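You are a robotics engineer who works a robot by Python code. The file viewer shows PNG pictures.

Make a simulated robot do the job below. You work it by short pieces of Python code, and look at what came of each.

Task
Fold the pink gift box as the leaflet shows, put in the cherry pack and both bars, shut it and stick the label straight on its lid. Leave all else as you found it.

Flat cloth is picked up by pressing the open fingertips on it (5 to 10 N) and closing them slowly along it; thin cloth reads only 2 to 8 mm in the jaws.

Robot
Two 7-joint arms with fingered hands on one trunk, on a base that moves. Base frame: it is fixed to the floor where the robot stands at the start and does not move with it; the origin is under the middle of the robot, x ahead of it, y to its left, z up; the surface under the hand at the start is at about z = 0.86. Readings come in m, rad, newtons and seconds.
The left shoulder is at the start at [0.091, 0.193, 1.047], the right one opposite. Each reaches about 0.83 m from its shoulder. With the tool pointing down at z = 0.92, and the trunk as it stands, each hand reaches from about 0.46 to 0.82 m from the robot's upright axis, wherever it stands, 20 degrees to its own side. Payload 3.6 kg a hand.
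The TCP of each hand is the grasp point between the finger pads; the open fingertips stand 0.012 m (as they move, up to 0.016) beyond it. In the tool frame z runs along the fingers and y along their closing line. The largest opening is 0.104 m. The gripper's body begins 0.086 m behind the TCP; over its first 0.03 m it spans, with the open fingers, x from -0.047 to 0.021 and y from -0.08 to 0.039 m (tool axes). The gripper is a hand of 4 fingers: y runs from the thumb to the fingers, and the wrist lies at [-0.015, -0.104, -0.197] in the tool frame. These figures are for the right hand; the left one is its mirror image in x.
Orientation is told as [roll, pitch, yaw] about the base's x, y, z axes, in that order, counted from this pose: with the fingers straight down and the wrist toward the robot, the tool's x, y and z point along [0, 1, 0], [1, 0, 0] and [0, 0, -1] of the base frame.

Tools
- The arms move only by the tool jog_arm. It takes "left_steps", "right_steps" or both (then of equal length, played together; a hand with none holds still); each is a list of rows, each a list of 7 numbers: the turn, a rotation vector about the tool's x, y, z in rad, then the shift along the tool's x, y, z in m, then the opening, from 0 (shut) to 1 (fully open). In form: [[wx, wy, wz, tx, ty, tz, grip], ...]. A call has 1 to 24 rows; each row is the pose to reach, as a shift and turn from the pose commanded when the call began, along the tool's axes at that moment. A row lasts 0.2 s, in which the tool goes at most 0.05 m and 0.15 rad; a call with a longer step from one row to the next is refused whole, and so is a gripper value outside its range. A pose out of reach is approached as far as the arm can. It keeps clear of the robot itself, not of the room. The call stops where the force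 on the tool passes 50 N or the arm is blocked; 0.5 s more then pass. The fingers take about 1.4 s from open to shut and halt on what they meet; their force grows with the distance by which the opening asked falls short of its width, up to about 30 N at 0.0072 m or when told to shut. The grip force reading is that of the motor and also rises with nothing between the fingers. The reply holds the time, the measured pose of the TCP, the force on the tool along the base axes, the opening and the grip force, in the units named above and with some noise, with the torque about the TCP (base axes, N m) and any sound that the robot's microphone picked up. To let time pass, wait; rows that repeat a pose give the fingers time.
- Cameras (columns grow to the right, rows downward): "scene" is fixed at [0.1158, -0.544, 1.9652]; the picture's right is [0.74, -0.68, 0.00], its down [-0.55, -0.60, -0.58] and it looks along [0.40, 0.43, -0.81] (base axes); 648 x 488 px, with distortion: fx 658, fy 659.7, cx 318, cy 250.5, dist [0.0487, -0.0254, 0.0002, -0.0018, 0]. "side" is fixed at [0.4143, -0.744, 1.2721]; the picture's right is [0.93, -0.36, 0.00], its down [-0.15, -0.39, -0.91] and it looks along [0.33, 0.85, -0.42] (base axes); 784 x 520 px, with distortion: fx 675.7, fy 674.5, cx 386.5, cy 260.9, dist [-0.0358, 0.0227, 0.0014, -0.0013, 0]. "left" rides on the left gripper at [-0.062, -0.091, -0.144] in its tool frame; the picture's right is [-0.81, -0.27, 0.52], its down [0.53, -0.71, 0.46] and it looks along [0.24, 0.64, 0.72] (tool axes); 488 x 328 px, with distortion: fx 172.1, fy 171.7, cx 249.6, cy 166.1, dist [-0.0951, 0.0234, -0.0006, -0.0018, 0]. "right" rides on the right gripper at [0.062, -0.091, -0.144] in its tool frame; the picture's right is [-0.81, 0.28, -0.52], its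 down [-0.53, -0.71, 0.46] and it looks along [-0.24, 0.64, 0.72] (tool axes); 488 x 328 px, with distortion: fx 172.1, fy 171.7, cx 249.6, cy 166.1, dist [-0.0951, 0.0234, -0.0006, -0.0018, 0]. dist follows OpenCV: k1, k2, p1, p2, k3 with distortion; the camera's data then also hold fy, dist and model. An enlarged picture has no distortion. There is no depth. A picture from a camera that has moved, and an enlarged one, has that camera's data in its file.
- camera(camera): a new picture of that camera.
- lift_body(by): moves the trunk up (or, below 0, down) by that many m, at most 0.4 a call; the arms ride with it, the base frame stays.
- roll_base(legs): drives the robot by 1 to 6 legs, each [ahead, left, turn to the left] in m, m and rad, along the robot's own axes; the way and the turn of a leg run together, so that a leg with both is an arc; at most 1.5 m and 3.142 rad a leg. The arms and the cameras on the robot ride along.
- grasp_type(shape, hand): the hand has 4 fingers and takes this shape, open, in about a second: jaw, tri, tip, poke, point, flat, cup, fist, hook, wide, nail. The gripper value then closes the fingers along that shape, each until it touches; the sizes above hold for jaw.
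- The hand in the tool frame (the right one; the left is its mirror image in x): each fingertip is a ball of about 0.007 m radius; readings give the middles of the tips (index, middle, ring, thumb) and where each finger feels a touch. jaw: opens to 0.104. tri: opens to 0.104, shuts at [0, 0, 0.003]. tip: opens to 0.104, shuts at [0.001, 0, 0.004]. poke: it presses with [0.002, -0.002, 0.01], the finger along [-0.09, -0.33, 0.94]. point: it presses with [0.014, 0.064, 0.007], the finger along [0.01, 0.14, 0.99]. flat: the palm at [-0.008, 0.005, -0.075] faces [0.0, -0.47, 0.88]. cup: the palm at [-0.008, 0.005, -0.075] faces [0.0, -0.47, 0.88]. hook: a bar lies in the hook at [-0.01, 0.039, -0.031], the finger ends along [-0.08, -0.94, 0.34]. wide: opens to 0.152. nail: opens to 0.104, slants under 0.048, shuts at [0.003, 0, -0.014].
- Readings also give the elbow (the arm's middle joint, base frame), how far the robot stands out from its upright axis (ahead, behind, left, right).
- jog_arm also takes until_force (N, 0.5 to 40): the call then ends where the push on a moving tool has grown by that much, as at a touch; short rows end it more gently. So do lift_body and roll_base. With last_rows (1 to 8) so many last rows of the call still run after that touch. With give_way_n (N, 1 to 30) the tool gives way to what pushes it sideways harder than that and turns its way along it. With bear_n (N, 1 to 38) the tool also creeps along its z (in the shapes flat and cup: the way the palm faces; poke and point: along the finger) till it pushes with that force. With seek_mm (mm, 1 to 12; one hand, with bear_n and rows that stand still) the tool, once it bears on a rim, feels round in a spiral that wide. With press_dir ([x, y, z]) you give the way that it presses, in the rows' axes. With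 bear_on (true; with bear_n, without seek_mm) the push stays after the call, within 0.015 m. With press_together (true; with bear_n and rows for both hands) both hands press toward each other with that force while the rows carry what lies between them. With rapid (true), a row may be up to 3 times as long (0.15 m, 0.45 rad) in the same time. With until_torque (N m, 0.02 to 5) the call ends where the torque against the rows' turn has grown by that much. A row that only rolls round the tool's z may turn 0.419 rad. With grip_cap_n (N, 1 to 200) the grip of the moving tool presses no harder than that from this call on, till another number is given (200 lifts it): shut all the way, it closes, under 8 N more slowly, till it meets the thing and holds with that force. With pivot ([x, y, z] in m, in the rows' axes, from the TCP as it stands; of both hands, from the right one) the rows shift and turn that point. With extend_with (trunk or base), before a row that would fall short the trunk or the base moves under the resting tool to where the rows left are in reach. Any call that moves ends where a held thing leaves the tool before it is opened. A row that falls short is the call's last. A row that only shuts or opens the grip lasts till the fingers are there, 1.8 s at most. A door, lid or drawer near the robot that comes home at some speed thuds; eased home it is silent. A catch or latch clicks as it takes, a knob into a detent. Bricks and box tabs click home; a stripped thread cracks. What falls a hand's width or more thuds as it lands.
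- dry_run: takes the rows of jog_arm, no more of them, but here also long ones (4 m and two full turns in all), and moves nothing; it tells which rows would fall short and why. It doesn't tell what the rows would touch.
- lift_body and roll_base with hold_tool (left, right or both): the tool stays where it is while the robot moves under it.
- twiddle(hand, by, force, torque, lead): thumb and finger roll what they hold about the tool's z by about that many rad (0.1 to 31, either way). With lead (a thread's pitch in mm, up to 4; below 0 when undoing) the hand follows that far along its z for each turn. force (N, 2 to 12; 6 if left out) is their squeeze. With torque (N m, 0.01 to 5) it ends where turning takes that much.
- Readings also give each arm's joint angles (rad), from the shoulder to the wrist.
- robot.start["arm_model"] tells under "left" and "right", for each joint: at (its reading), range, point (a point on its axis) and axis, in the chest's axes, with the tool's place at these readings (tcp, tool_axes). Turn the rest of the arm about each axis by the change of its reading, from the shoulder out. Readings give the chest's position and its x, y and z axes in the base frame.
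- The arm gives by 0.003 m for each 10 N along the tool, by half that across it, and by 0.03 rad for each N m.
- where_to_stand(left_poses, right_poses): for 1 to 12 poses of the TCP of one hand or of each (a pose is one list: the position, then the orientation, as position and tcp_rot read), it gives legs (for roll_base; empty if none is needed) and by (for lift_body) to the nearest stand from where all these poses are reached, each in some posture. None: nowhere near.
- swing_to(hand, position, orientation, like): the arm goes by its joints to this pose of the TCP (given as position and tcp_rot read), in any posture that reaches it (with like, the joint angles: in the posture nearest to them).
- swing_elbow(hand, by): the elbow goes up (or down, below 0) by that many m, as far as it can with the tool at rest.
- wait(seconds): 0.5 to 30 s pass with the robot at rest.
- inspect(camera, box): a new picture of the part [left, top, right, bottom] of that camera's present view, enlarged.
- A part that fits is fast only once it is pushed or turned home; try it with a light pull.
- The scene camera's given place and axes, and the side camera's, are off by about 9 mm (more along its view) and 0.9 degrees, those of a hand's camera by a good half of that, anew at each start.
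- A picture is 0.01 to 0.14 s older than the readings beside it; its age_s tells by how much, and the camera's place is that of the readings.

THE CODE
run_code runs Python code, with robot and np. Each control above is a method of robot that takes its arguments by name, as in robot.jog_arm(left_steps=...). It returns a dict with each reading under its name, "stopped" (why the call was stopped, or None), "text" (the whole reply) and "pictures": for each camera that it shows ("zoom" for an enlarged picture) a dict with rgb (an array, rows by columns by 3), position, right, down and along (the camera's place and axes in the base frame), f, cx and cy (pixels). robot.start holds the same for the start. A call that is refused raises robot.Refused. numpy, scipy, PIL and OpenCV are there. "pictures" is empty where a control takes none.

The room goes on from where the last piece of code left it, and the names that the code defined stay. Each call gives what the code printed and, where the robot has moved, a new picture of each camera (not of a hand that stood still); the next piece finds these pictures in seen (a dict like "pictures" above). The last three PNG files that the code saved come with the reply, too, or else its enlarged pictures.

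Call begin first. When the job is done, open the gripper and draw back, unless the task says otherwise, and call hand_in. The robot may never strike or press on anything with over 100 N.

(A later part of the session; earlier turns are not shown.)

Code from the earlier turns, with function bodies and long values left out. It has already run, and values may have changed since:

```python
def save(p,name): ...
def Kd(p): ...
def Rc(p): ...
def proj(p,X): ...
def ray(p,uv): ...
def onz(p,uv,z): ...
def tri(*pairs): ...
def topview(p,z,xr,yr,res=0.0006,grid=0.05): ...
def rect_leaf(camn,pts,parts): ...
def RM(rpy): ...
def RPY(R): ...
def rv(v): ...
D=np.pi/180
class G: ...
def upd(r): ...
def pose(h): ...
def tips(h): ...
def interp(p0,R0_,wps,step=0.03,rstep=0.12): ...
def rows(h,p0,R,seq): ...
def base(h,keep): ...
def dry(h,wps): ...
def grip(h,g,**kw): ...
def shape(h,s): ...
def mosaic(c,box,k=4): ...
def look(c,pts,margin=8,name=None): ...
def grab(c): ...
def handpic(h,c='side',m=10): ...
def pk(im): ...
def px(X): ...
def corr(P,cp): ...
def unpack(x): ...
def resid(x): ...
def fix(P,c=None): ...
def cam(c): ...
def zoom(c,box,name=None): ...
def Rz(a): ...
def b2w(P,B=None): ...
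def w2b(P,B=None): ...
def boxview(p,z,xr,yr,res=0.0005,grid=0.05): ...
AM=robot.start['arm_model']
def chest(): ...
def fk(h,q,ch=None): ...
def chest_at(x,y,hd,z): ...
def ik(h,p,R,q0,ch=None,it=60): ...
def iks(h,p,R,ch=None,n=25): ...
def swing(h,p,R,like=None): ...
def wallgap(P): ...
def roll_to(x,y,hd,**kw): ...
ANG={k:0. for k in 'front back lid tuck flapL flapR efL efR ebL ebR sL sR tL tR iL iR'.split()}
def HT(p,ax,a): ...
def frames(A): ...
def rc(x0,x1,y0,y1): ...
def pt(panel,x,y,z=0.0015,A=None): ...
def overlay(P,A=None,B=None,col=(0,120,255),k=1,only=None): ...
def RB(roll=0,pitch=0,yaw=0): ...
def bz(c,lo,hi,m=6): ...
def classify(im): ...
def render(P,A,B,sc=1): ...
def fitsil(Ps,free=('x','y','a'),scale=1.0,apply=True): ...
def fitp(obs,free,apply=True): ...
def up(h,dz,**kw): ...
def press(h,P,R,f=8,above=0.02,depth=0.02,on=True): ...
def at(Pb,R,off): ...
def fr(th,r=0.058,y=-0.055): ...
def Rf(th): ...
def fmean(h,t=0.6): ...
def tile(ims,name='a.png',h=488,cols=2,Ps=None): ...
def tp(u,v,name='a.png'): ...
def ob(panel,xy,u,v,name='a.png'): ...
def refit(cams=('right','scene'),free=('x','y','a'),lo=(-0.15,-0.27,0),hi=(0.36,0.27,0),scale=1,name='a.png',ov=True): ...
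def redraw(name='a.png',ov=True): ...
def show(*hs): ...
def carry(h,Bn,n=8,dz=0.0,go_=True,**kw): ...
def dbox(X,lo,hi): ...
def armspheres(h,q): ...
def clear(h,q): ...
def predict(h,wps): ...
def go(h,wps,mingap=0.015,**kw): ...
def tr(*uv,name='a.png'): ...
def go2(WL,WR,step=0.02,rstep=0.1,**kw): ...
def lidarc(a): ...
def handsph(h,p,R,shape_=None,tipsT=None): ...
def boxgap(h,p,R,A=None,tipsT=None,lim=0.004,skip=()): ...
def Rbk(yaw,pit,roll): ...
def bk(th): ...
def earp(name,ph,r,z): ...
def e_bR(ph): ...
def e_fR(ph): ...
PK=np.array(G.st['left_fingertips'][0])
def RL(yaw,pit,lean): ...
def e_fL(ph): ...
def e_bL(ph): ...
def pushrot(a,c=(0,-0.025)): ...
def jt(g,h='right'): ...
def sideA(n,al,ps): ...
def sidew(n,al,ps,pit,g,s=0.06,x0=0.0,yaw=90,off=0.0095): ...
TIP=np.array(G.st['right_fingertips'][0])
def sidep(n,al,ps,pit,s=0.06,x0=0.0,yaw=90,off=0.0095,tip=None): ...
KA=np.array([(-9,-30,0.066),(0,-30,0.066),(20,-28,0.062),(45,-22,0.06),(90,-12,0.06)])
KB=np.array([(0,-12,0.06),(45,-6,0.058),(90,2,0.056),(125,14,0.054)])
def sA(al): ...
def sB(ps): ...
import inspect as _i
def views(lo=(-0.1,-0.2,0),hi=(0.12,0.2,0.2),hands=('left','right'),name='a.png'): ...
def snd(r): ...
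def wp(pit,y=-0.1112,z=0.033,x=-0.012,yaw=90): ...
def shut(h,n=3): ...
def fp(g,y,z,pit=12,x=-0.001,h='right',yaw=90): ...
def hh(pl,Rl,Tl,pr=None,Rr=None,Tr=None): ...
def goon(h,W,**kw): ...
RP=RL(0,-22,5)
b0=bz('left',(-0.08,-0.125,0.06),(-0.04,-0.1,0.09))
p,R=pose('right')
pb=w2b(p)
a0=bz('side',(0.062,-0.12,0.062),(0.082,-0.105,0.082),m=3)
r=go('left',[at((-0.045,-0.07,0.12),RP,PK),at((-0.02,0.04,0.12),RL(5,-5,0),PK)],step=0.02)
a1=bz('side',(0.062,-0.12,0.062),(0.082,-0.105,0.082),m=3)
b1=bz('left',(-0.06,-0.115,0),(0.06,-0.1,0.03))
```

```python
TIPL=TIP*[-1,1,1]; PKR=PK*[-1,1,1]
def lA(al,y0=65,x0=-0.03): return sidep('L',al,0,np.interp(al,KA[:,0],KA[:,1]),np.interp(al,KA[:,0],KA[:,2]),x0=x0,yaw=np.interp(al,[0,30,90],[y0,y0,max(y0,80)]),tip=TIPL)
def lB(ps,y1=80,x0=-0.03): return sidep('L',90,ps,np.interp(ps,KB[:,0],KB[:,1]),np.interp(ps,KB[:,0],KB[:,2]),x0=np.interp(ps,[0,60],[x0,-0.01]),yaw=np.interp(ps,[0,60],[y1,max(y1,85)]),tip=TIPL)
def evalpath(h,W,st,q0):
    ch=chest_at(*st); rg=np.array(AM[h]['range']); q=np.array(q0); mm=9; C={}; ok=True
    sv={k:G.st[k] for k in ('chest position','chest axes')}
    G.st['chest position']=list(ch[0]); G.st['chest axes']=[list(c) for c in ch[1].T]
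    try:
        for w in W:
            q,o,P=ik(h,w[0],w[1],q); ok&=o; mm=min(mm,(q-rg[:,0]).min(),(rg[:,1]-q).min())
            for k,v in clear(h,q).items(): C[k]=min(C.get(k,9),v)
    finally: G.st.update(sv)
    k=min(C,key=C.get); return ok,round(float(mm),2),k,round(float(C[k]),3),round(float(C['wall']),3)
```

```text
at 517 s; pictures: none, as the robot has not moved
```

```python
import itertools,time
Bsave=G.B.copy(); t0=time.time(); out=[]
qL=np.array([1.3,0.6,-0.8,1.7,0.9,-1.1,0.2]); qR=np.array([1.4,0.5,-0.8,1.4,1.0,-1.1,-0.2])
def layout(th,yc,y0):
    G.B=np.array([0.55,yc,th*D]); X=b2w([-0.03,0.262,0]); G.B[0]+=0.445+0.07*X[1]-0.016-X[0]
    R=RB(0,-30,-y0)
    WL=[at((-0.03,0.286,0.02),R,TIPL),at((-0.03,0.283,-0.018),R,TIPL),lA(20,y0),lA(45,y0),lA(90,y0),lB(60),lB(110)]+[sidew('L',a,ps,pit,g,s,x0=-0.003)[:2] for a,ps,pit,g,s in [(62,55,-18,.75,.057),(90,90,-15,.75,.056),(90,180,0,.1,.048)]]
    WR=[(b2w([-0.003,-0.045,0.0145]),RB(0,0,-5)),at((-0.042,0.1125,0.085),RL(0,-22,-5),PKR)]
    return WL,WR
for th,yc,y0 in itertools.product((15,25,35),(0.15,0.18),(50,65,80)):
    WL,WR=layout(th,yc,y0); best=[]
    for st in itertools.product((-0.03,0.04),(0.05,0.13,0.21),(-15*D,0,15*D)):
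        a=evalpath('left',WL,(*st,1.2),qL)
        if not a[0]: continue
        b=evalpath('right',WR,(*st,1.2),qR)
        if b[0]: best.append((min(a[4]*5,a[1],b[1],b[3]*5,a[3]*10),np.round(st,2),a,b))
    best.sort(key=lambda o:-o[0])
    print(th,yc,y0,np.round(G.B[:2],3),best[0] if best else None)
G.B=Bsave; print(time.time()-t0)
```

```text
15 0.15 50 [0.553 0.15 ] (0.065, array([-0.03,  0.05,  0.26]), (True, 0.6, 'wall', 0.013, 0.013), (True, 0.41, 'table', 0.085, 0.363))
15 0.15 65 [0.553 0.15 ] (-0.32, array([-0.03,  0.05, -0.26]), (True, 0.03, 'wall', -0.032, -0.032), (True, 0.06, 'table', 0.085, 0.363))
15 0.15 80 [0.553 0.15 ] (-0.64, array([-0.03,  0.05, -0.26]), (True, 0.03, 'wall', -0.064, -0.064), (True, 0.06, 'table', 0.085, 0.363))
15 0.18 50 [0.556 0.18 ] (-0.17, array([-0.03,  0.05,  0.  ]), (True, 0.03, 'wall', -0.017, -0.017), (True, 0.23, 'table', 0.085, 0.332))
15 0.18 65 [0.556 0.18 ] (-0.62, array([-0.03,  0.05,  0.  ]), (True, 0.31, 'wall', -0.062, -0.062), (True, 0.23, 'table', 0.085, 0.332))
15 0.18 80 [0.556 0.18 ] (-0.94, array([-0.03,  0.13,  0.  ]), (True, 0.51, 'wall', -0.094, -0.094), (True, 0.46, 'table', 0.085, 0.332))
25 0.15 50 [0.593 0.15 ] (0.195, array([-0.03,  0.05,  0.26]), (True, 0.63, 'wall', 0.039, 0.039), (True, 0.57, 'table', 0.085, 0.401))
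25 0.15 65 [0.593 0.15 ] (0.095, array([-0.03,  0.05,  0.26]), (True, 0.68, 'wall', 0.019, 0.019), (True, 0.57, 'table', 0.085, 0.401))
25 0.15 80 [0.593 0.15 ] (-0.21999999999999997, array([-0.03,  0.05,  0.  ]), (True, 0.34, 'wall', -0.022, -0.022), (True, 0.41, 'table', 0.085, 0.4))
25 0.18 50 [0.595 0.18 ] (0.21000000000000002, array([-0.03,  0.05,  0.26]), (True, 0.68, 'wall', 0.042, 0.042), (True, 0.62, 'table', 0.085, 0.37))
25 0.18 65 [0.595 0.18 ] (-0.10999999999999999, array([-0.03,  0.05,  0.  ]), (True, 0.03, 'wall', -0.011, -0.011), (True, 0.33, 'table', 0.085, 0.37))
25 0.18 80 [0.595 0.18 ] (-0.52, array([-0.03,  0.05,  0.  ]), (True, 0.36, 'wall', -0.052, -0.052), (True, 0.33, 'table', 0.085, 0.37))
35 0.15 50 [0.628 0.15 ] (0.27, array([-0.03,  0.05,  0.26]), (True, 0.44, 'wall', 0.054, 0.054), (True, 0.6, 'table', 0.085, 0.427))
35 0.15 65 [0.628 0.15 ] (0.21499999999999997, array([-0.03,  0.05,  0.26]), (True, 0.61, 'wall', 0.043, 0.043), (True, 0.6, 'table', 0.085, 0.427))
35 0.15 80 [0.628 0.15 ] (0.17, array([-0.03,  0.05,  0.26]), (True, 0.7, 'wall', 0.034, 0.034), (True, 0.6, 'table', 0.085, 0.427))
35 0.18 50 [0.63 0.18] (0.25, array([-0.03,  0.05,  0.26]), (True, 0.51, 'wall', 0.05, 0.05), (True, 0.69, 'table', 0.085, 0.397))
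35 0.18 65 [0.63 0.18] (0.22499999999999998, array([-0.03,  0.05,  0.26]), (True, 0.69, 'wall', 0.045, 0.045), (True, 0.69, 'table', 0.085, 0.397))
35 0.18 80 [0.63 0.18] (0.02, array([-0.03,  0.05,  0.26]), (True, 0.68, 'wall', 0.004, 0.004), (True, 0.69, 'table', 0.085, 0.397))
17.73228359222412
at 517 s; pictures: none, as the robot has not moved
```

```python
Bsave=G.B.copy()
WL,WR=layout(32,0.155,65); BT=G.B.copy(); print(BT)
WC=[wp(-5,y=-0.113,z=0.03,x=0.0)]
qRn=np.array(G.st['right_joint angles'])
for st in itertools.product((-0.03,0.03,0.09),(-0.03,0.02),(10*D,20*D,30*D)):
    print(np.round(st,2),evalpath('left',WL,(*st,1.2),qL),evalpath('right',WR,(*st,1.2),qR),evalpath('right',WC,(*st,1.2),qRn))
G.B=Bsave
```

```text
[0.6186 0.155  0.5585]
[-0.03 -0.03  0.17] (True, 0.47, 'table', 0.049, 0.058) (True, 0.44, 'table', 0.085, 0.417) (False, 0.43, 'disp', 0.078, 0.566)
[-0.03 -0.03  0.35] (True, 0.68, 'table', 0.049, 0.058) (True, 0.64, 'tray', 0.083, 0.417) (False, 0.43, 'disp', 0.08, 0.555)
[-0.03 -0.03  0.52] (False, 0.24, 'table', 0.049, 0.058) (True, 0.6, 'tray', 0.061, 0.417) (False, 0.49, 'disp', 0.071, 0.546)
[-0.03  0.02  0.17] (True, 0.5, 'table', 0.049, 0.058) (True, 0.57, 'table', 0.085, 0.417) (False, 0.43, 'disp', 0.084, 0.557)
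[-0.03  0.02  0.35] (True, 0.65, 'table', 0.049, 0.058) (True, 0.61, 'tray', 0.082, 0.417) (False, 0.42, 'disp', 0.08, 0.548)
[-0.03  0.02  0.52] (True, 0.26, 'table', 0.049, 0.058) (True, 0.46, 'tray', 0.064, 0.417) (False, 0.03, 'disp', 0.073, 0.541)
[ 0.03 -0.03  0.17] (False, 0.03, 'table', 0.049, 0.058) (True, 0.44, 'tray', 0.062, 0.417) (False, 0.43, 'disp', 0.069, 0.551)
[ 0.03 -0.03  0.35] (True, 0.59, 'table', 0.049, 0.058) (True, 0.59, 'tray', 0.037, 0.417) (False, 0.49, 'disp', 0.065, 0.541)
[ 0.03 -0.03  0.52] (True, 0.62, 'table', 0.049, 0.058) (True, 0.44, 'tray', 0.018, 0.417) (True, 0.5, 'disp', 0.062, 0.534)
[0.03 0.02 0.17] (True, 0.53, 'table', 0.049, 0.058) (True, 0.57, 'tray', 0.059, 0.417) (False, 0.44, 'disp', 0.069, 0.544)
[0.03 0.02 0.35] (True, 0.63, 'table', 0.049, 0.058) (True, 0.43, 'tray', 0.036, 0.417) (False, 0.06, 'disp', 0.064, 0.536)
[0.03 0.02 0.52] (True, 0.58, 'table', 0.049, 0.058) (True, 0.29, 'tray', 0.02, 0.417) (True, 0.49, 'disp', 0.062, 0.534)
[ 0.09 -0.03  0.17] (True, 0.09, 'table', 0.049, 0.058) (True, 0.42, 'tray', 0.019, 0.417) (True, 0.42, 'disp', 0.062, 0.534)
[ 0.09 -0.03  0.35] (True, 0.35, 'table', 0.049, 0.058) (True, 0.45, 'tray', -0.002, 0.417) (True, 0.62, 'disp', 0.062, 0.534)
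[ 0.09 -0.03  0.52] (True, 0.66, 'table', 0.049, 0.058) (True, 0.32, 'tray', -0.012, 0.417) (True, 0.7, 'disp', 0.062, 0.534)
[0.09 0.02 0.17] (False, 0.03, 'table', 0.049, 0.056) (True, 0.42, 'tray', 0.014, 0.417) (True, 0.51, 'disp', 0.062, 0.534)
[0.09 0.02 0.35] (True, 0.4, 'table', 0.049, 0.058) (True, 0.29, 'tray', -0.006, 0.417) (True, 0.6, 'disp', 0.062, 0.534)
[0.09 0.02 0.52] (True, 0.56, 'table', 0.049, 0.058) (True, 0.16, 'tray', -0.014, 0.417) (True, 0.68, 'disp', 0.062, 0.534)
at 517 s; pictures: none, as the robot has not moved
```

```python
go('left',[(np.array([0.47,0.36,1.03]),RM(np.array([0,-5,-15])*D)),(np.array([0.42,0.38,1.03]),RM(np.array([0,-5,0])*D))],step=0.03)
go('right',[(*wp(-3,y=-0.1145,z=0.035,x=-0.002,yaw=89),0.2)],step=0.004)
r=shut('right'); show('right')
if r['right_grip_width']>0.009:
    p,R=pose('right'); go('right',[(p,R,r['right_grip_width']/0.104-0.005)]*3,quiet=True); r=shut('right'); show('right')
Bm=G.B+(BT-G.B)*0.5
carry('right',Bm,n=6)
L=views(hands=('left',)); redraw()
```

```text
L box [-0.1745 -0.0254  0.1702] rpyB [ 0.  -5.3 36.9] F [-1.0, -0.3, 0.0] w 0.0 gf 0.0 elb [0.09 0.52 1.06] q [ 1.13  0.92 -0.36  2.21  0.96 -1.56  0.52] touch None
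R box [-0.0036 -0.1142  0.0385] rpyB [-0.1 -3.3 89.1] F [-0.2, -0.2, 0.4] w 0.0217 gf 0.1 elb [ 0.4  -0.18  1.08] q [ 1.61  0.5  -1.37  1.8   0.79 -1.07  0.7 ] touch None
shut w 0.0029 30.4 [0.0, 0.4, -0.2] []
R box [-0.0033 -0.1141  0.0385] rpyB [-0.1 -3.3 89.1] F [0.0, 0.4, -0.2] w 0.0029 gf 30.4 elb [ 0.4  -0.18  1.08] q [ 1.61  0.5  -1.37  1.8   0.79 -1.07  0.69] touch [[0.0066, 0.007, 0.004], [-0.0088, 0.0043, 0.0025], [-0.026, 0.001, -0.0015], [0.0006, -0.0043, 0.0031]]
{'ok': True, 'near': 'table', 'gap': 0.108, 'margin': 0.74, 'q': array([ 1.68,  0.63, -1.32,  1.32,  1.74, -0.98, -0.73]), 'elb': array([ 0.4 , -0.22,  1.11])}
R box [-0.0026 -0.1126  0.0375] rpyB [ 0.2 -3.4 89. ] F [0.3, 0.1, -0.6] w 0.0028 gf 30.4 elb [ 0.4  -0.22  1.1 ] q [ 1.65  0.61 -1.26  1.31  1.71 -1.01 -0.74] touch [[0.0084, 0.0063, 0.0045], [-0.01, 0.0035, 0.0025], [-0.0258, 0.0007, -0.0001], [0.0008, -0.0036, 0.0023]]
at 527 s; pictures: scene, right, left, side, a.png
```

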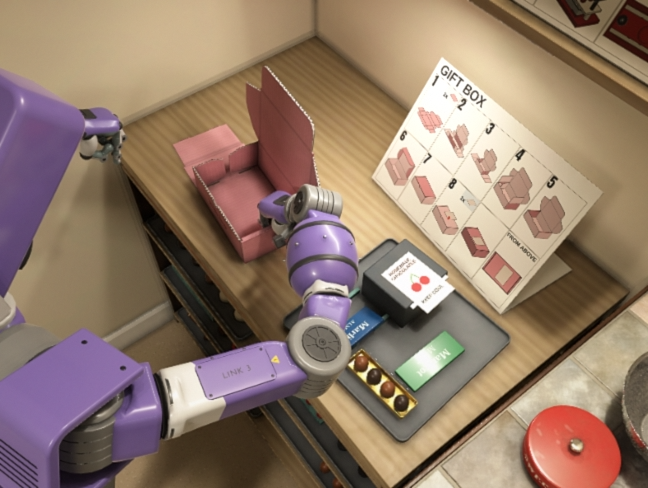

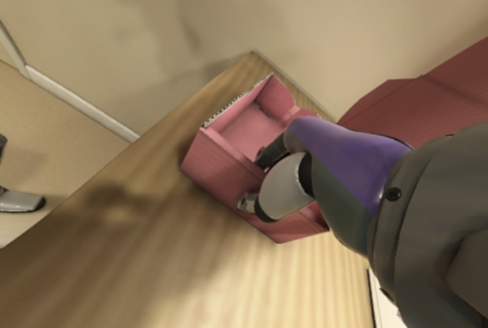

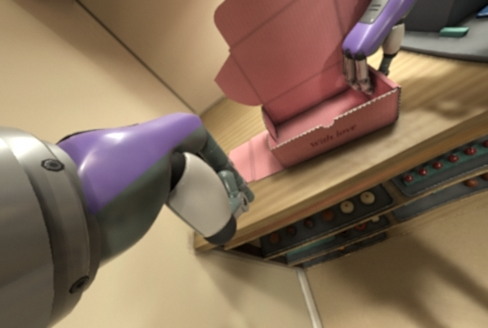

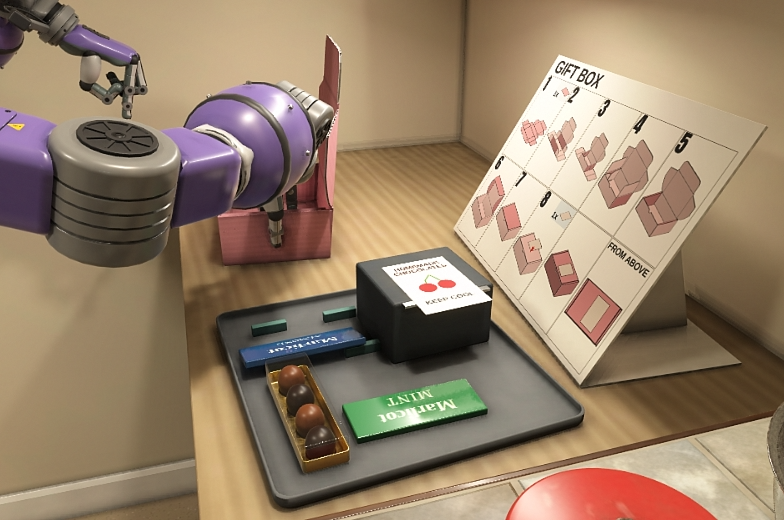

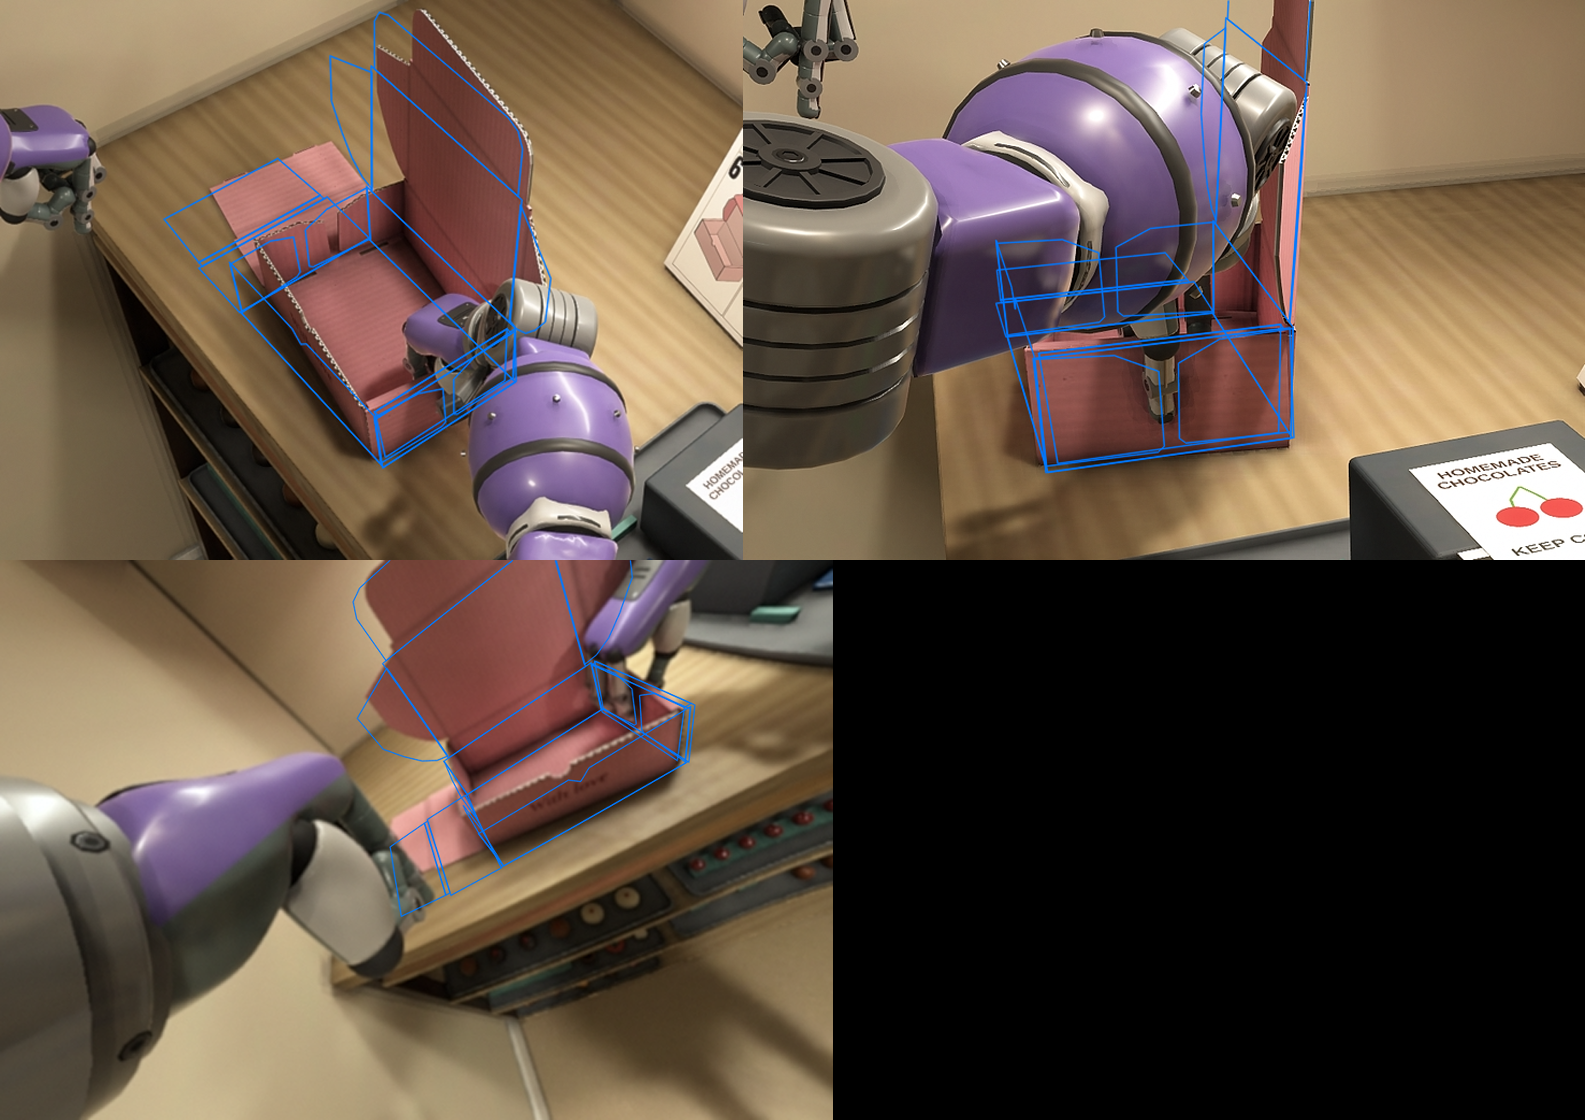

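```python
obs=[ob('base',(0.076,-0.116),1289,446),ob('base',(-0.076,-0.116),1040,465),ob('iL',(0.068,0.267),333,142),ob('iL',(-0.068,0.267),208,187),ob('front',(-0.148,0.113),257,242),ob('front',(-0.148,0.113),472,811)]
fitp(obs,['x','y','a']); show('right')
roll_to(0.07,-0.01,24*D,hold_tool='right')
carry('right',BT,n=6,go_=False)
print(G.B,BT)
```

```text
fit B [0.6103 0.2203] -11.6 {} res [ 2.6  1.4 -1.6  0.7 -1.   1.1  2.5  2.9 -1.  -1.5 -5.2  3.3]
R box [ 0.0006 -0.1105  0.0375] rpyB [ 0.2 -3.4 98.2] F [0.3, 0.1, -0.6] w 0.0028 gf 30.4 elb [ 0.4  -0.22  1.1 ] q [ 1.65  0.61 -1.26  1.31  1.71 -1.01 -0.74] touch [[0.0084, 0.0063, 0.0045], [-0.01, 0.0035, 0.0025], [-0.0258, 0.0007, -0.0001], [0.0008, -0.0036, 0.0023]]
base [0.0701, -0.0082, 0.423] [0.575, 0.26, 0.514, 0.481] None
L box [-0.2095  0.1322  0.17  ] rpyB [ 0.1 -5.2 20.8] F [-0.1, -0.2, -0.2] w 0.0 gf 0.1 elb [0.08 0.47 1.06] q [ 1.13  0.92 -0.36  2.21  0.96 -1.56  0.52] touch None
R box [-0.0007 -0.1089  0.0396] rpyB [-0.1 -3.2 98.6] F [-0.9, -0.3, 0.2] w 0.003 gf 30.1 elb [ 0.49 -0.27  1.11] q [ 1.61  0.86 -1.33  1.75  1.49 -0.86 -0.31] touch [[0.0091, 0.0063, 0.003], [-0.0096, 0.0037, 0.0032], [-0.0272, 0.0009, 0.0004], [-0.0008, -0.0048, 0.0029]]
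{'ok': True, 'near': 'disp', 'gap': 0.074, 'margin': 0.44, 'q': array([ 1.74,  0.51, -1.26,  0.75,  1.98, -1.57, -1.68]), 'elb': array([ 0.51, -0.16,  1.12])}
[ 0.6103  0.2203 -0.2019] [0.6186 0.155  0.5585]
at 529 s; pictures: scene, left, side
```

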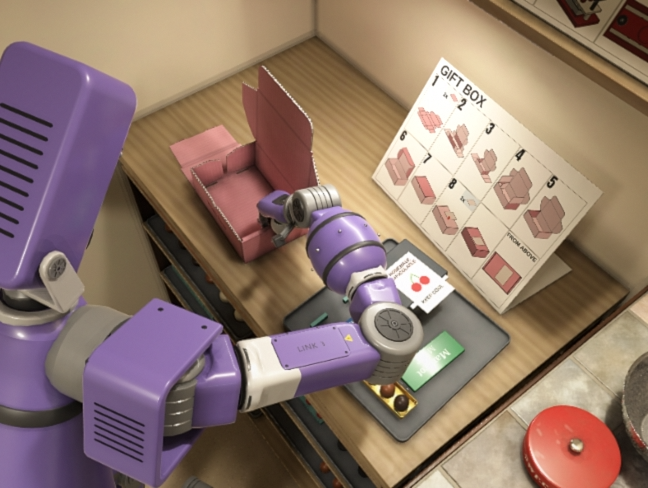

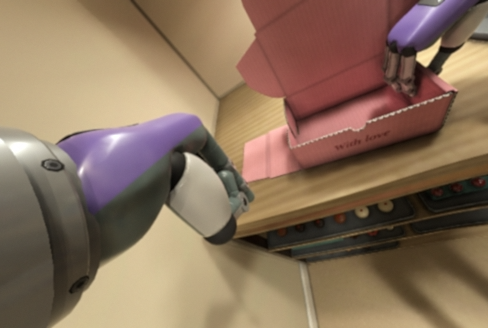

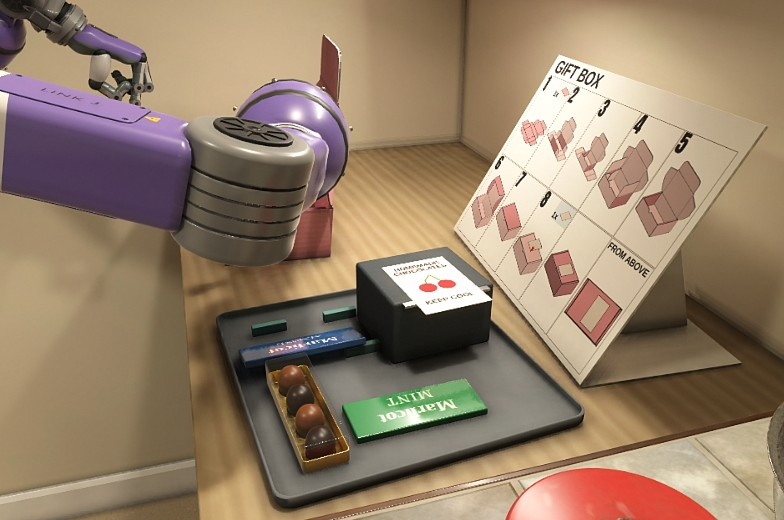

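```python
carry('right',BT,n=8)
L=views(lo=(-0.1,-0.2,0),hi=(0.12,0.28,0.2),hands=('left',)); redraw()
```

```text
{'ok': True, 'near': 'disp', 'gap': 0.074, 'margin': 0.44, 'q': array([ 1.74,  0.51, -1.25,  0.75,  1.97, -1.57, -1.68]), 'elb': array([ 0.51, -0.16,  1.12])}
R box [-0.0009 -0.1098  0.0393] rpyB [-0.2 -3.6 98.7] F [-0.3, 0.3, -0.7] w 0.0027 gf 30.3 elb [ 0.51 -0.16  1.12] q [ 1.72  0.5  -1.2   0.73  1.94 -1.59 -1.68] touch [[0.0066, 0.0063, 0.0033], [-0.0104, 0.0022, 0.0025], [-0.0261, 0.0002, 0.0], [-0.0008, -0.0048, 0.0031]]
at 533 s; pictures: scene, right, side, a.png
```

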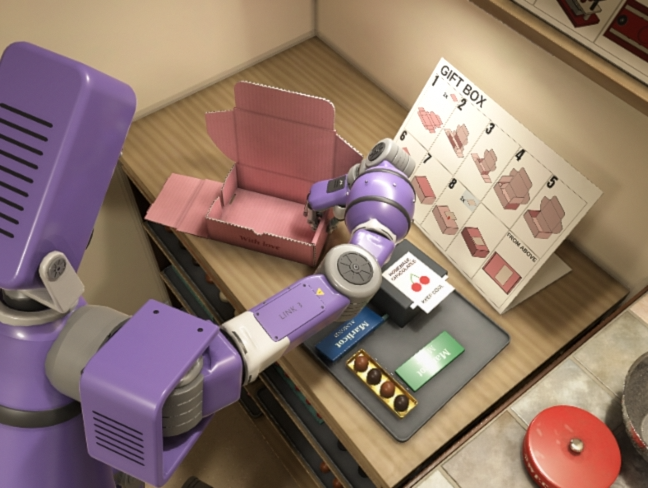

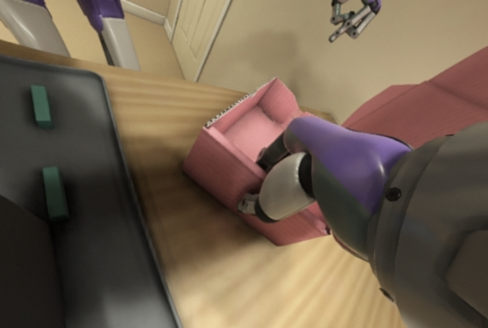

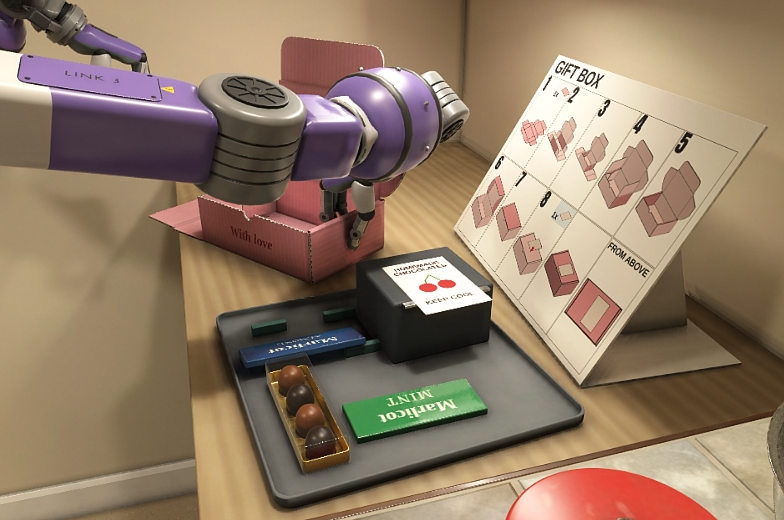

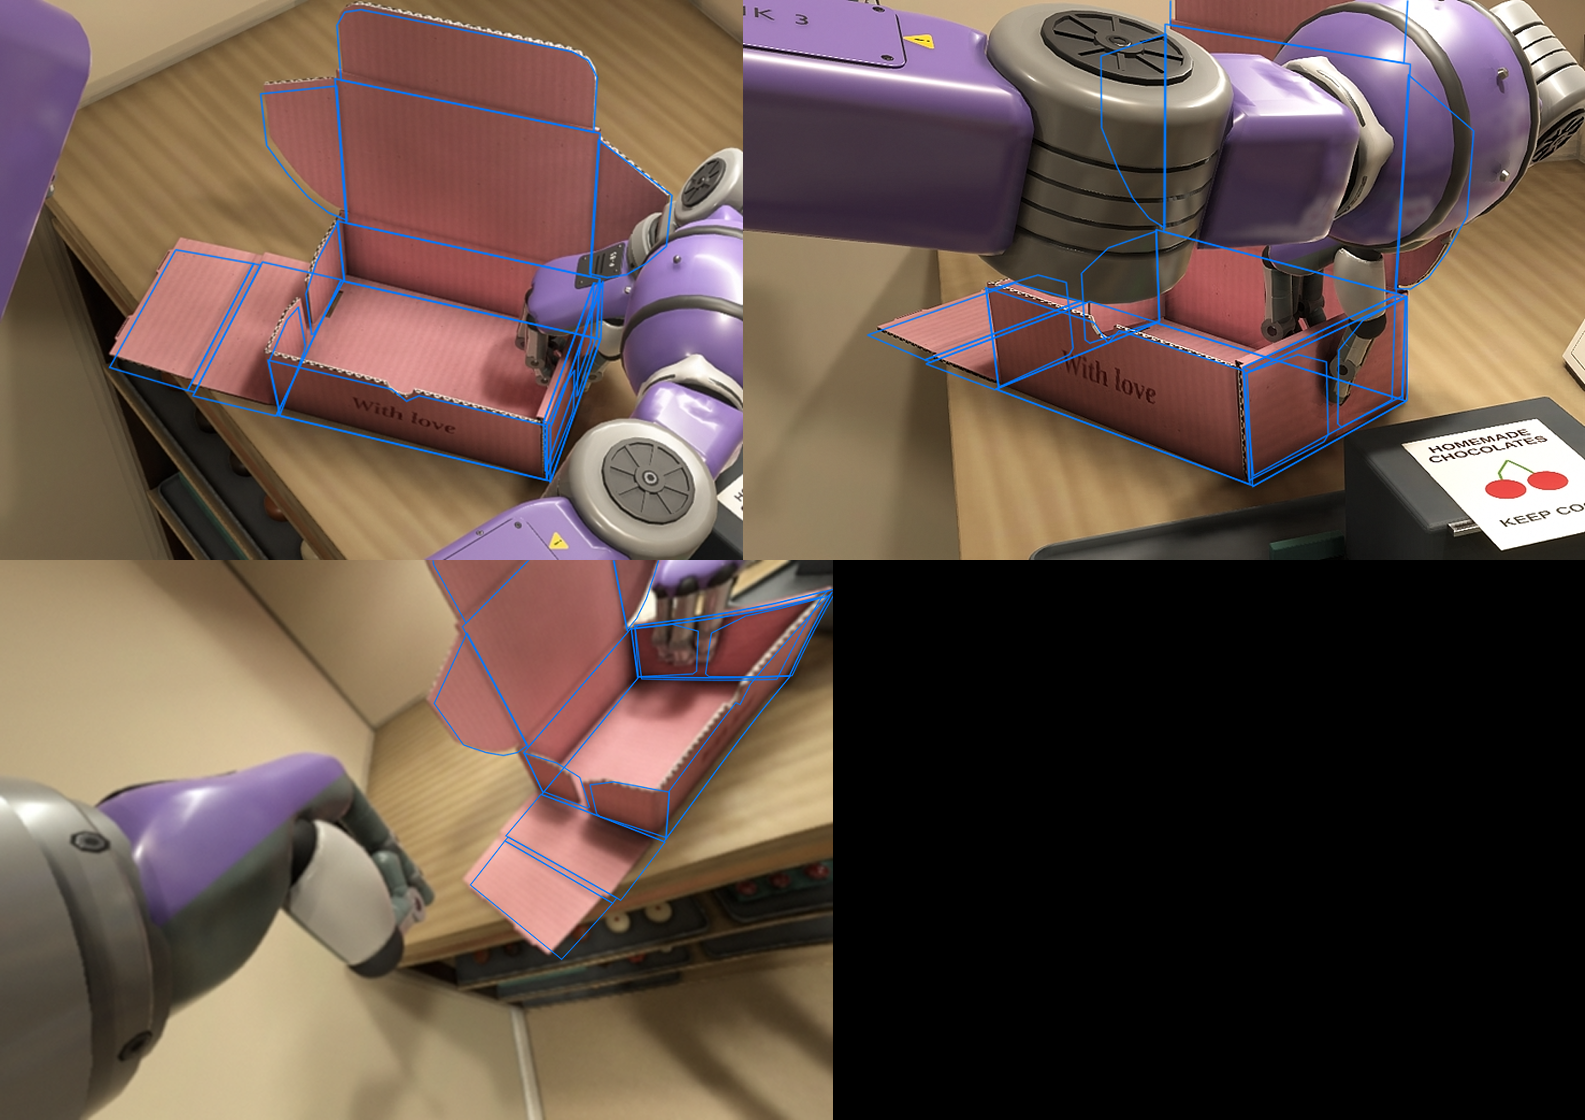

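```python
obs=[ob('base',(0.076,-0.116),1406,400),ob('base',(-0.076,-0.116),1252,485),ob('iL',(0.068,0.267),179,238),ob('iL',(-0.068,0.267),109,354),ob('iL',(-0.068,0.267),876,329),ob('iL',(-0.068,0.267),546,953),ob('iL',(0.068,0.267),464,878),ob('front',(-0.148,0.113),268,348),ob('front',(-0.148,0.113),990,284)]
fitp(obs,['x','y','a','front'])
def over(x0=-0.03):
    X=b2w([x0,0.262,0]); return 0.445+0.07*X[1]-X[0]
print(over())
d=0.02-over()
carry('right',G.B-[d,0,0],n=2); print(over(), G.B)
p,R=pose('right'); pb=w2b(p)
r=go('right',[(p,R,0.3)]*2,quiet=True)
goon('right',[(b2w(pb+[0,0,0.085]),R,0.3)],step=0.02)
```

```text
fit B [0.6214 0.16  ] 30.6 {'front': np.float64(90.5)} res [ 1.9 -1.4 -2.6 -2.4  0.6  1.4  1.2  1.1  1.2 -0.5  1.4  0.7 -0.1  1.4 -1.4  1.8  1.3 -1.7]
0.008674454109110608
{'ok': True, 'near': 'disp', 'gap': 0.072, 'margin': 0.44, 'q': array([ 1.69,  0.55, -1.2 ,  0.86,  1.94, -1.56, -1.62]), 'elb': array([ 0.51, -0.18,  1.11])}
R box [-0.0024 -0.1121  0.0392] rpyB [ -0.1  -3.4 100. ] F [0.2, -0.3, 0.5] w 0.0027 gf 29.6 elb [ 0.51 -0.17  1.11] q [ 1.69  0.55 -1.2   0.86  1.93 -1.55 -1.61] touch [[0.0057, 0.0056, 0.0025], [-0.01, 0.0029, 0.0034], [-0.025, 0.0, 0.0003], [-0.0002, -0.0048, 0.0028]]
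0.020000000000000018 [0.6101 0.16   0.534 ]
R box [-0.0053 -0.1114  0.1255] rpyB [-0.1 -3.4 99.9] F [0.6, -1.3, 0.1] w 0.0331 gf 0.0 elb [ 0.52 -0.19  1.15] q [ 1.82  0.6  -1.18  0.96  1.98 -1.65 -1.48] touch None
at 537 s; pictures: scene, right, side
```

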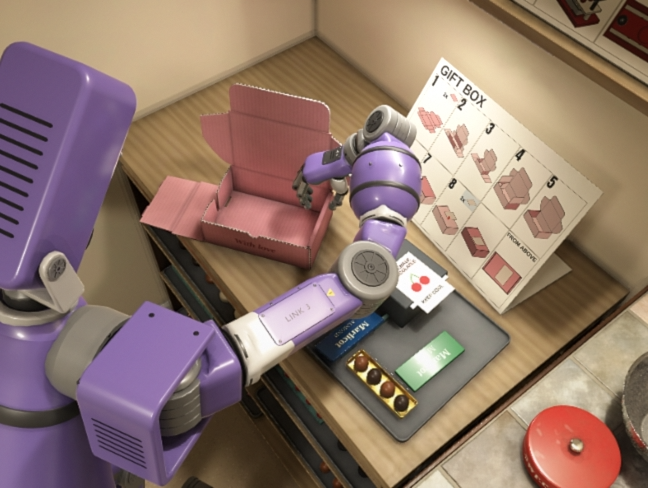

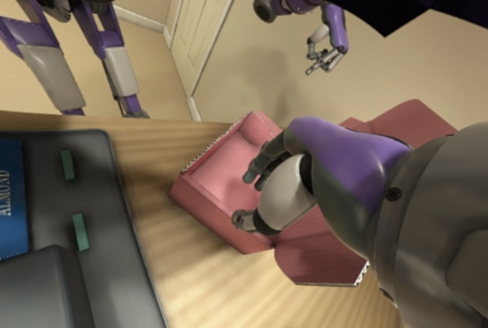

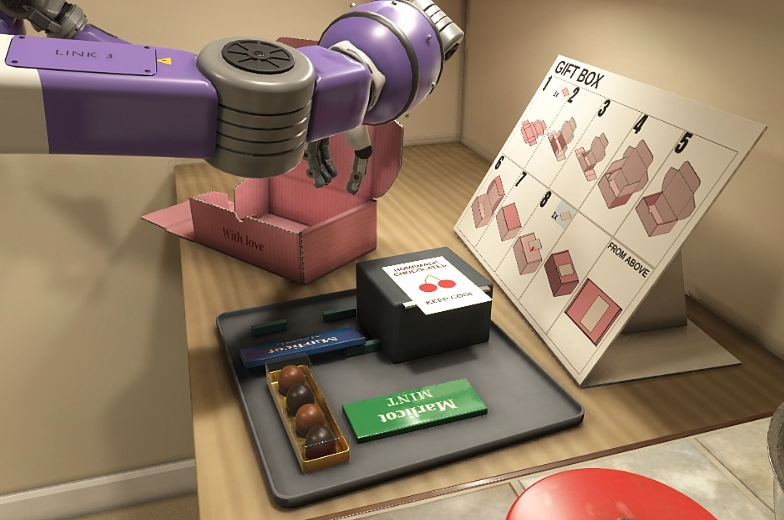

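```python
go('right',[(b2w([-0.035,-0.09,0.14]),RB(0,-3,70)),(b2w([-0.035,-0.06,0.14]),RB(0,0,30))],step=0.03,rstep=0.14)
roll_to(-0.02,0.0,18*D,hold_tool='right')
go('right',[(b2w([-0.012,-0.045,0.125]),RB(0,0,-5),0.8)],step=0.03,rstep=0.14)
shape('left','point')
L=views(lo=(-0.1,-0.2,0),hi=(0.12,0.28,0.2)); redraw()
```

```text
R box [-0.0328 -0.0604  0.1386] rpyB [-0.1 -0.2 29.7] F [0.1, -0.8, 0.0] w 0.0331 gf 0.1 elb [ 0.49 -0.28  1.16] q [ 1.86  0.92 -1.34  1.91  1.27 -1.09  0.38] touch None
base [-0.0214, 0.0015, 0.305] [0.696, 0.26, 0.514, 0.431] None
L box [-0.0935  0.2859  0.1705] rpyB [  0.1  -5.1 -27.8] F [1.0, -0.7, -0.2] w 0.0 gf 0.0 elb [0.05 0.48 1.05] q [ 1.13  0.92 -0.36  2.21  0.96 -1.56  0.52] touch None
R box [-0.0331 -0.0611  0.1375] rpyB [-0.2 -0.2 29.7] F [-0.8, -0.7, -0.9] w 0.0331 gf 0.2 elb [ 0.41 -0.24  1.16] q [ 1.88  0.65 -1.32  1.4   1.43 -1.06 -0.02] touch None
R box [-0.0106 -0.046   0.1248] rpyB [ 0.1  0.1 -5.2] F [-0.1, -0.7, -0.3] w 0.0816 gf 0.0 elb [ 0.41 -0.2   1.16] q [ 1.91  0.53 -1.42  1.46  0.99 -1.2   0.86] touch None
at 545 s; pictures: scene, right, left, side, a.png
```

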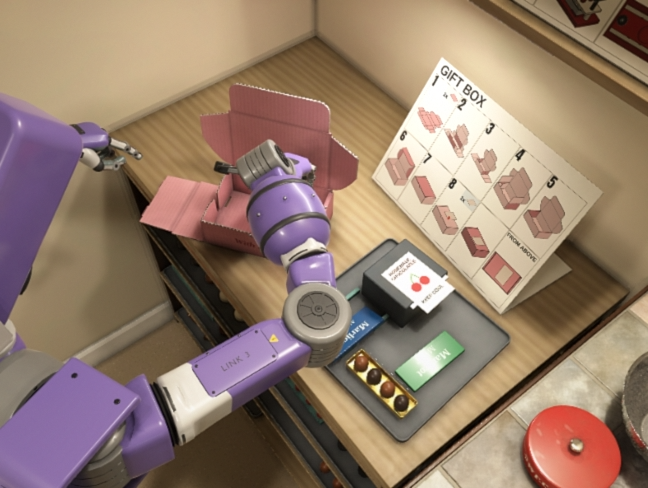

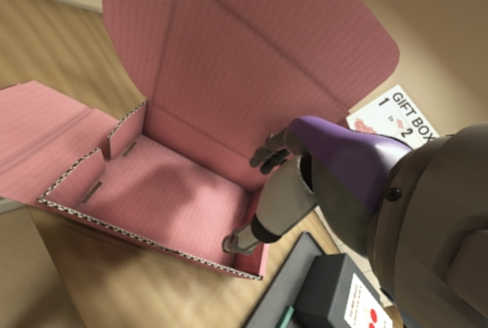

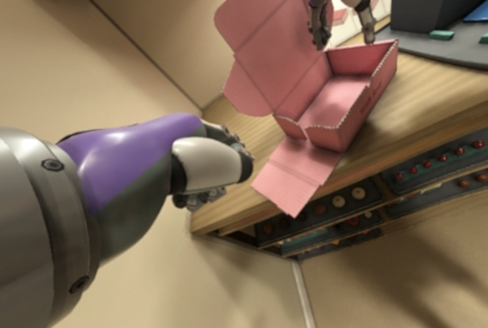

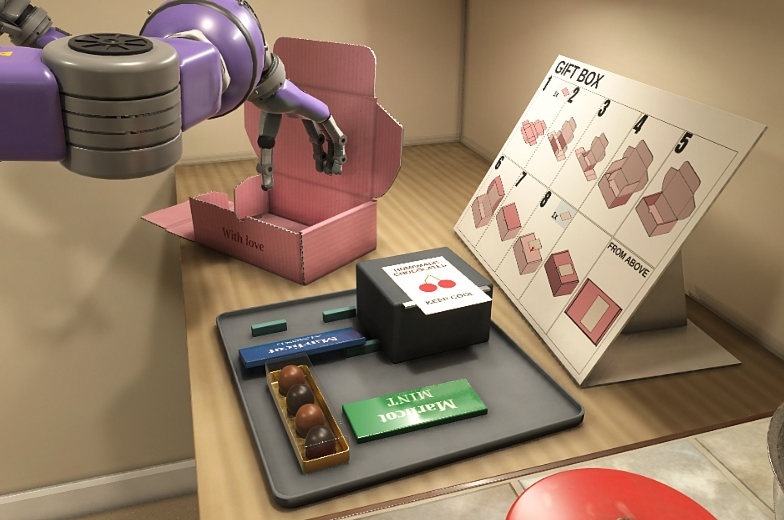

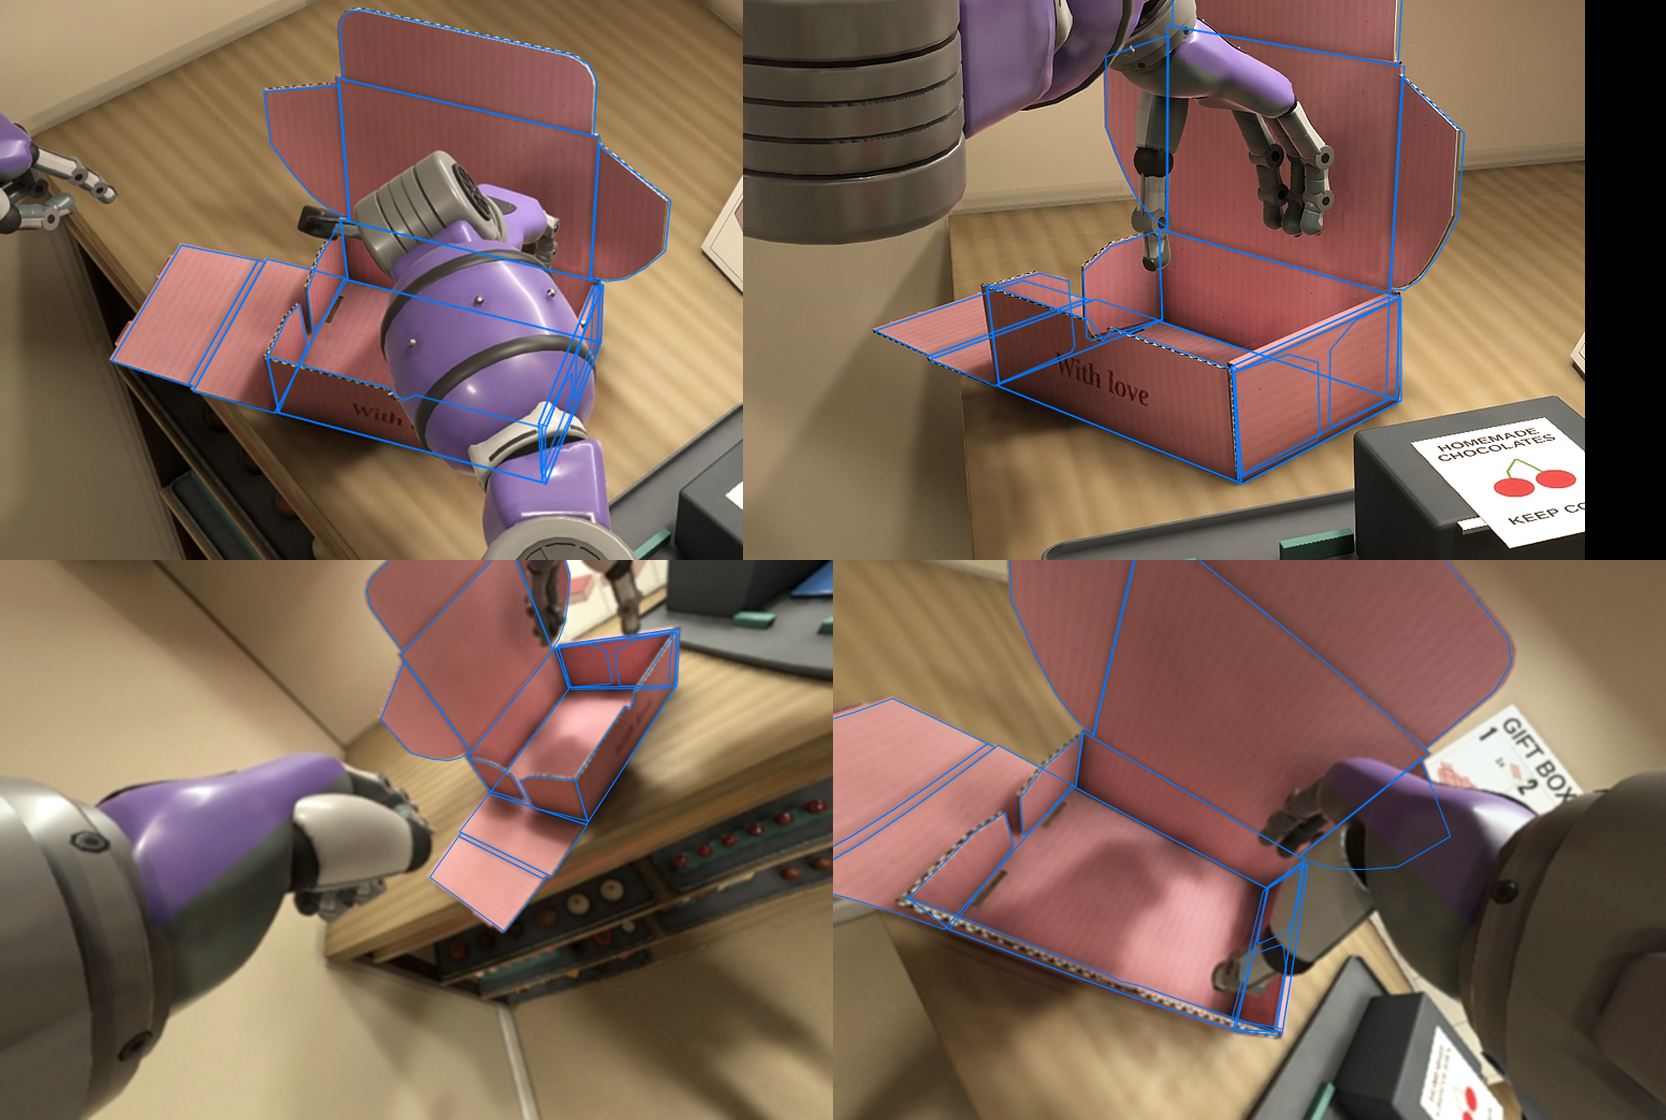

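```python
go('right',[(b2w([-0.004,-0.043,0.05]),RB(0,0,-5),0.8)],step=0.02,quiet=True)
press('right',(-0.004,-0.043,0.0145),RB(0,0,-5),f=20,above=0.012,depth=0.01)
show('left'); TPL=np.array(G.st['left_fingertips']); print(TPL)
RA=RB(0,-30,-65)
WA=[at((-0.03,0.29,0.10),RA,TIPL),at((-0.03,0.288,0.02),RA,TIPL),at((-0.03,0.285,-0.018),RA,TIPL),at((-0.03,0.265,-0.02),RA,TIPL)]
for w in WA: print(np.round(w[0]+w[1]@TIPL,3),boxgap('left',*w,None,TPL))
print(predict('left',WA))
for al in (0,10,20,45,70,90): w=lA(al); print(al,boxgap('left',*w,sideA('L',al,0),TPL),hh(*w,TPL))
for ps in (30,60,90,110): w=lB(ps); print(ps,boxgap('left',*w,sideA('L',90,ps),TPL),hh(*w,TPL))
print(predict('left',WA+[lA(a) for a in (0,20,45,70,90)]+[lB(p) for p in (30,60,90,110)]))
```

```text
R box [-0.0013 -0.043   0.0133] rpyB [ 0.2 -0.8 -5. ] F [-0.4, -0.5, 19.8] w 0.0843 gf 0.0 elb [ 0.4  -0.19  1.11] q [ 1.72  0.47 -1.48  1.32  0.83 -0.99  0.89] touch [None, [-0.0102, 0.0478, 0.0113], None, [0.003, -0.056, 0.01]]
L box [-0.0945  0.2869  0.1703] rpyB [  0.1  -5.1 -27.8] F [-0.1, -0.3, -0.1] w 0.0 gf 0.1 elb [0.05 0.48 1.06] q [ 1.13  0.92 -0.36  2.21  0.96 -1.56  0.52] touch None
[[-0.0137  0.0628 -0.0005]
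 [ 0.0102 -0.007  -0.0566]
 [ 0.0246 -0.0101 -0.0632]
 [-0.0174  0.0298 -0.0267]]
[0.437 0.394 0.96 ] {}
[0.438 0.393 0.881] {}
[0.439 0.39  0.842] {}
[0.449 0.373 0.84 ] {('iL', 'f0'): 1}
{'ok': True, 'near': 'wall', 'gap': 0.041, 'margin': 0.34, 'q': array([ 0.68,  0.7 , -0.15,  1.33,  1.83, -0.98, -1.35]), 'elb': array([0.  , 0.42, 0.96])}
0 {('iL', 'f0'): -8, ('iL', 'tip0'): 0, ('table', 'tip0'): -15} (267, 'f0', 'cam')
10 {('iL', 'f0'): -7, ('iL', 'tip0'): 0} (252, 'f0', 'cam')
20 {('iL', 'f0'): -6, ('iL', 'tip0'): 0} (235, 'f0', 'cam')
45 {('iL', 'f0'): -4, ('iL', 'tip0'): 0} (187, 'tip0', 'cam')
70 {('iL', 'f0'): -1, ('iL', 'tip0'): 0} (134, 'tip0', 'cam')
90 {('iL', 'f0'): 2, ('iL', 'tip0'): 0} (90, 'tip0', 'cam')
30 {('iL', 'tip0'): 0} (72, 'f0', 'cam')
60 {('iL', 'tip0'): 1} (69, 'f0', 'cam')
90 {('iL', 'tip0'): 1} (69, 'f0', 'cam')
110 {('iL', 'tip0'): 1} (72, 'f0', 'thb')
{'ok': True, 'near': 'wall', 'gap': 0.041, 'margin': 0.34, 'q': array([ 1.63,  0.31, -0.87,  1.03,  1.27, -1.46, -0.73]), 'elb': array([0.24, 0.36, 1.09])}
at 550 s; pictures: scene, right, side
```

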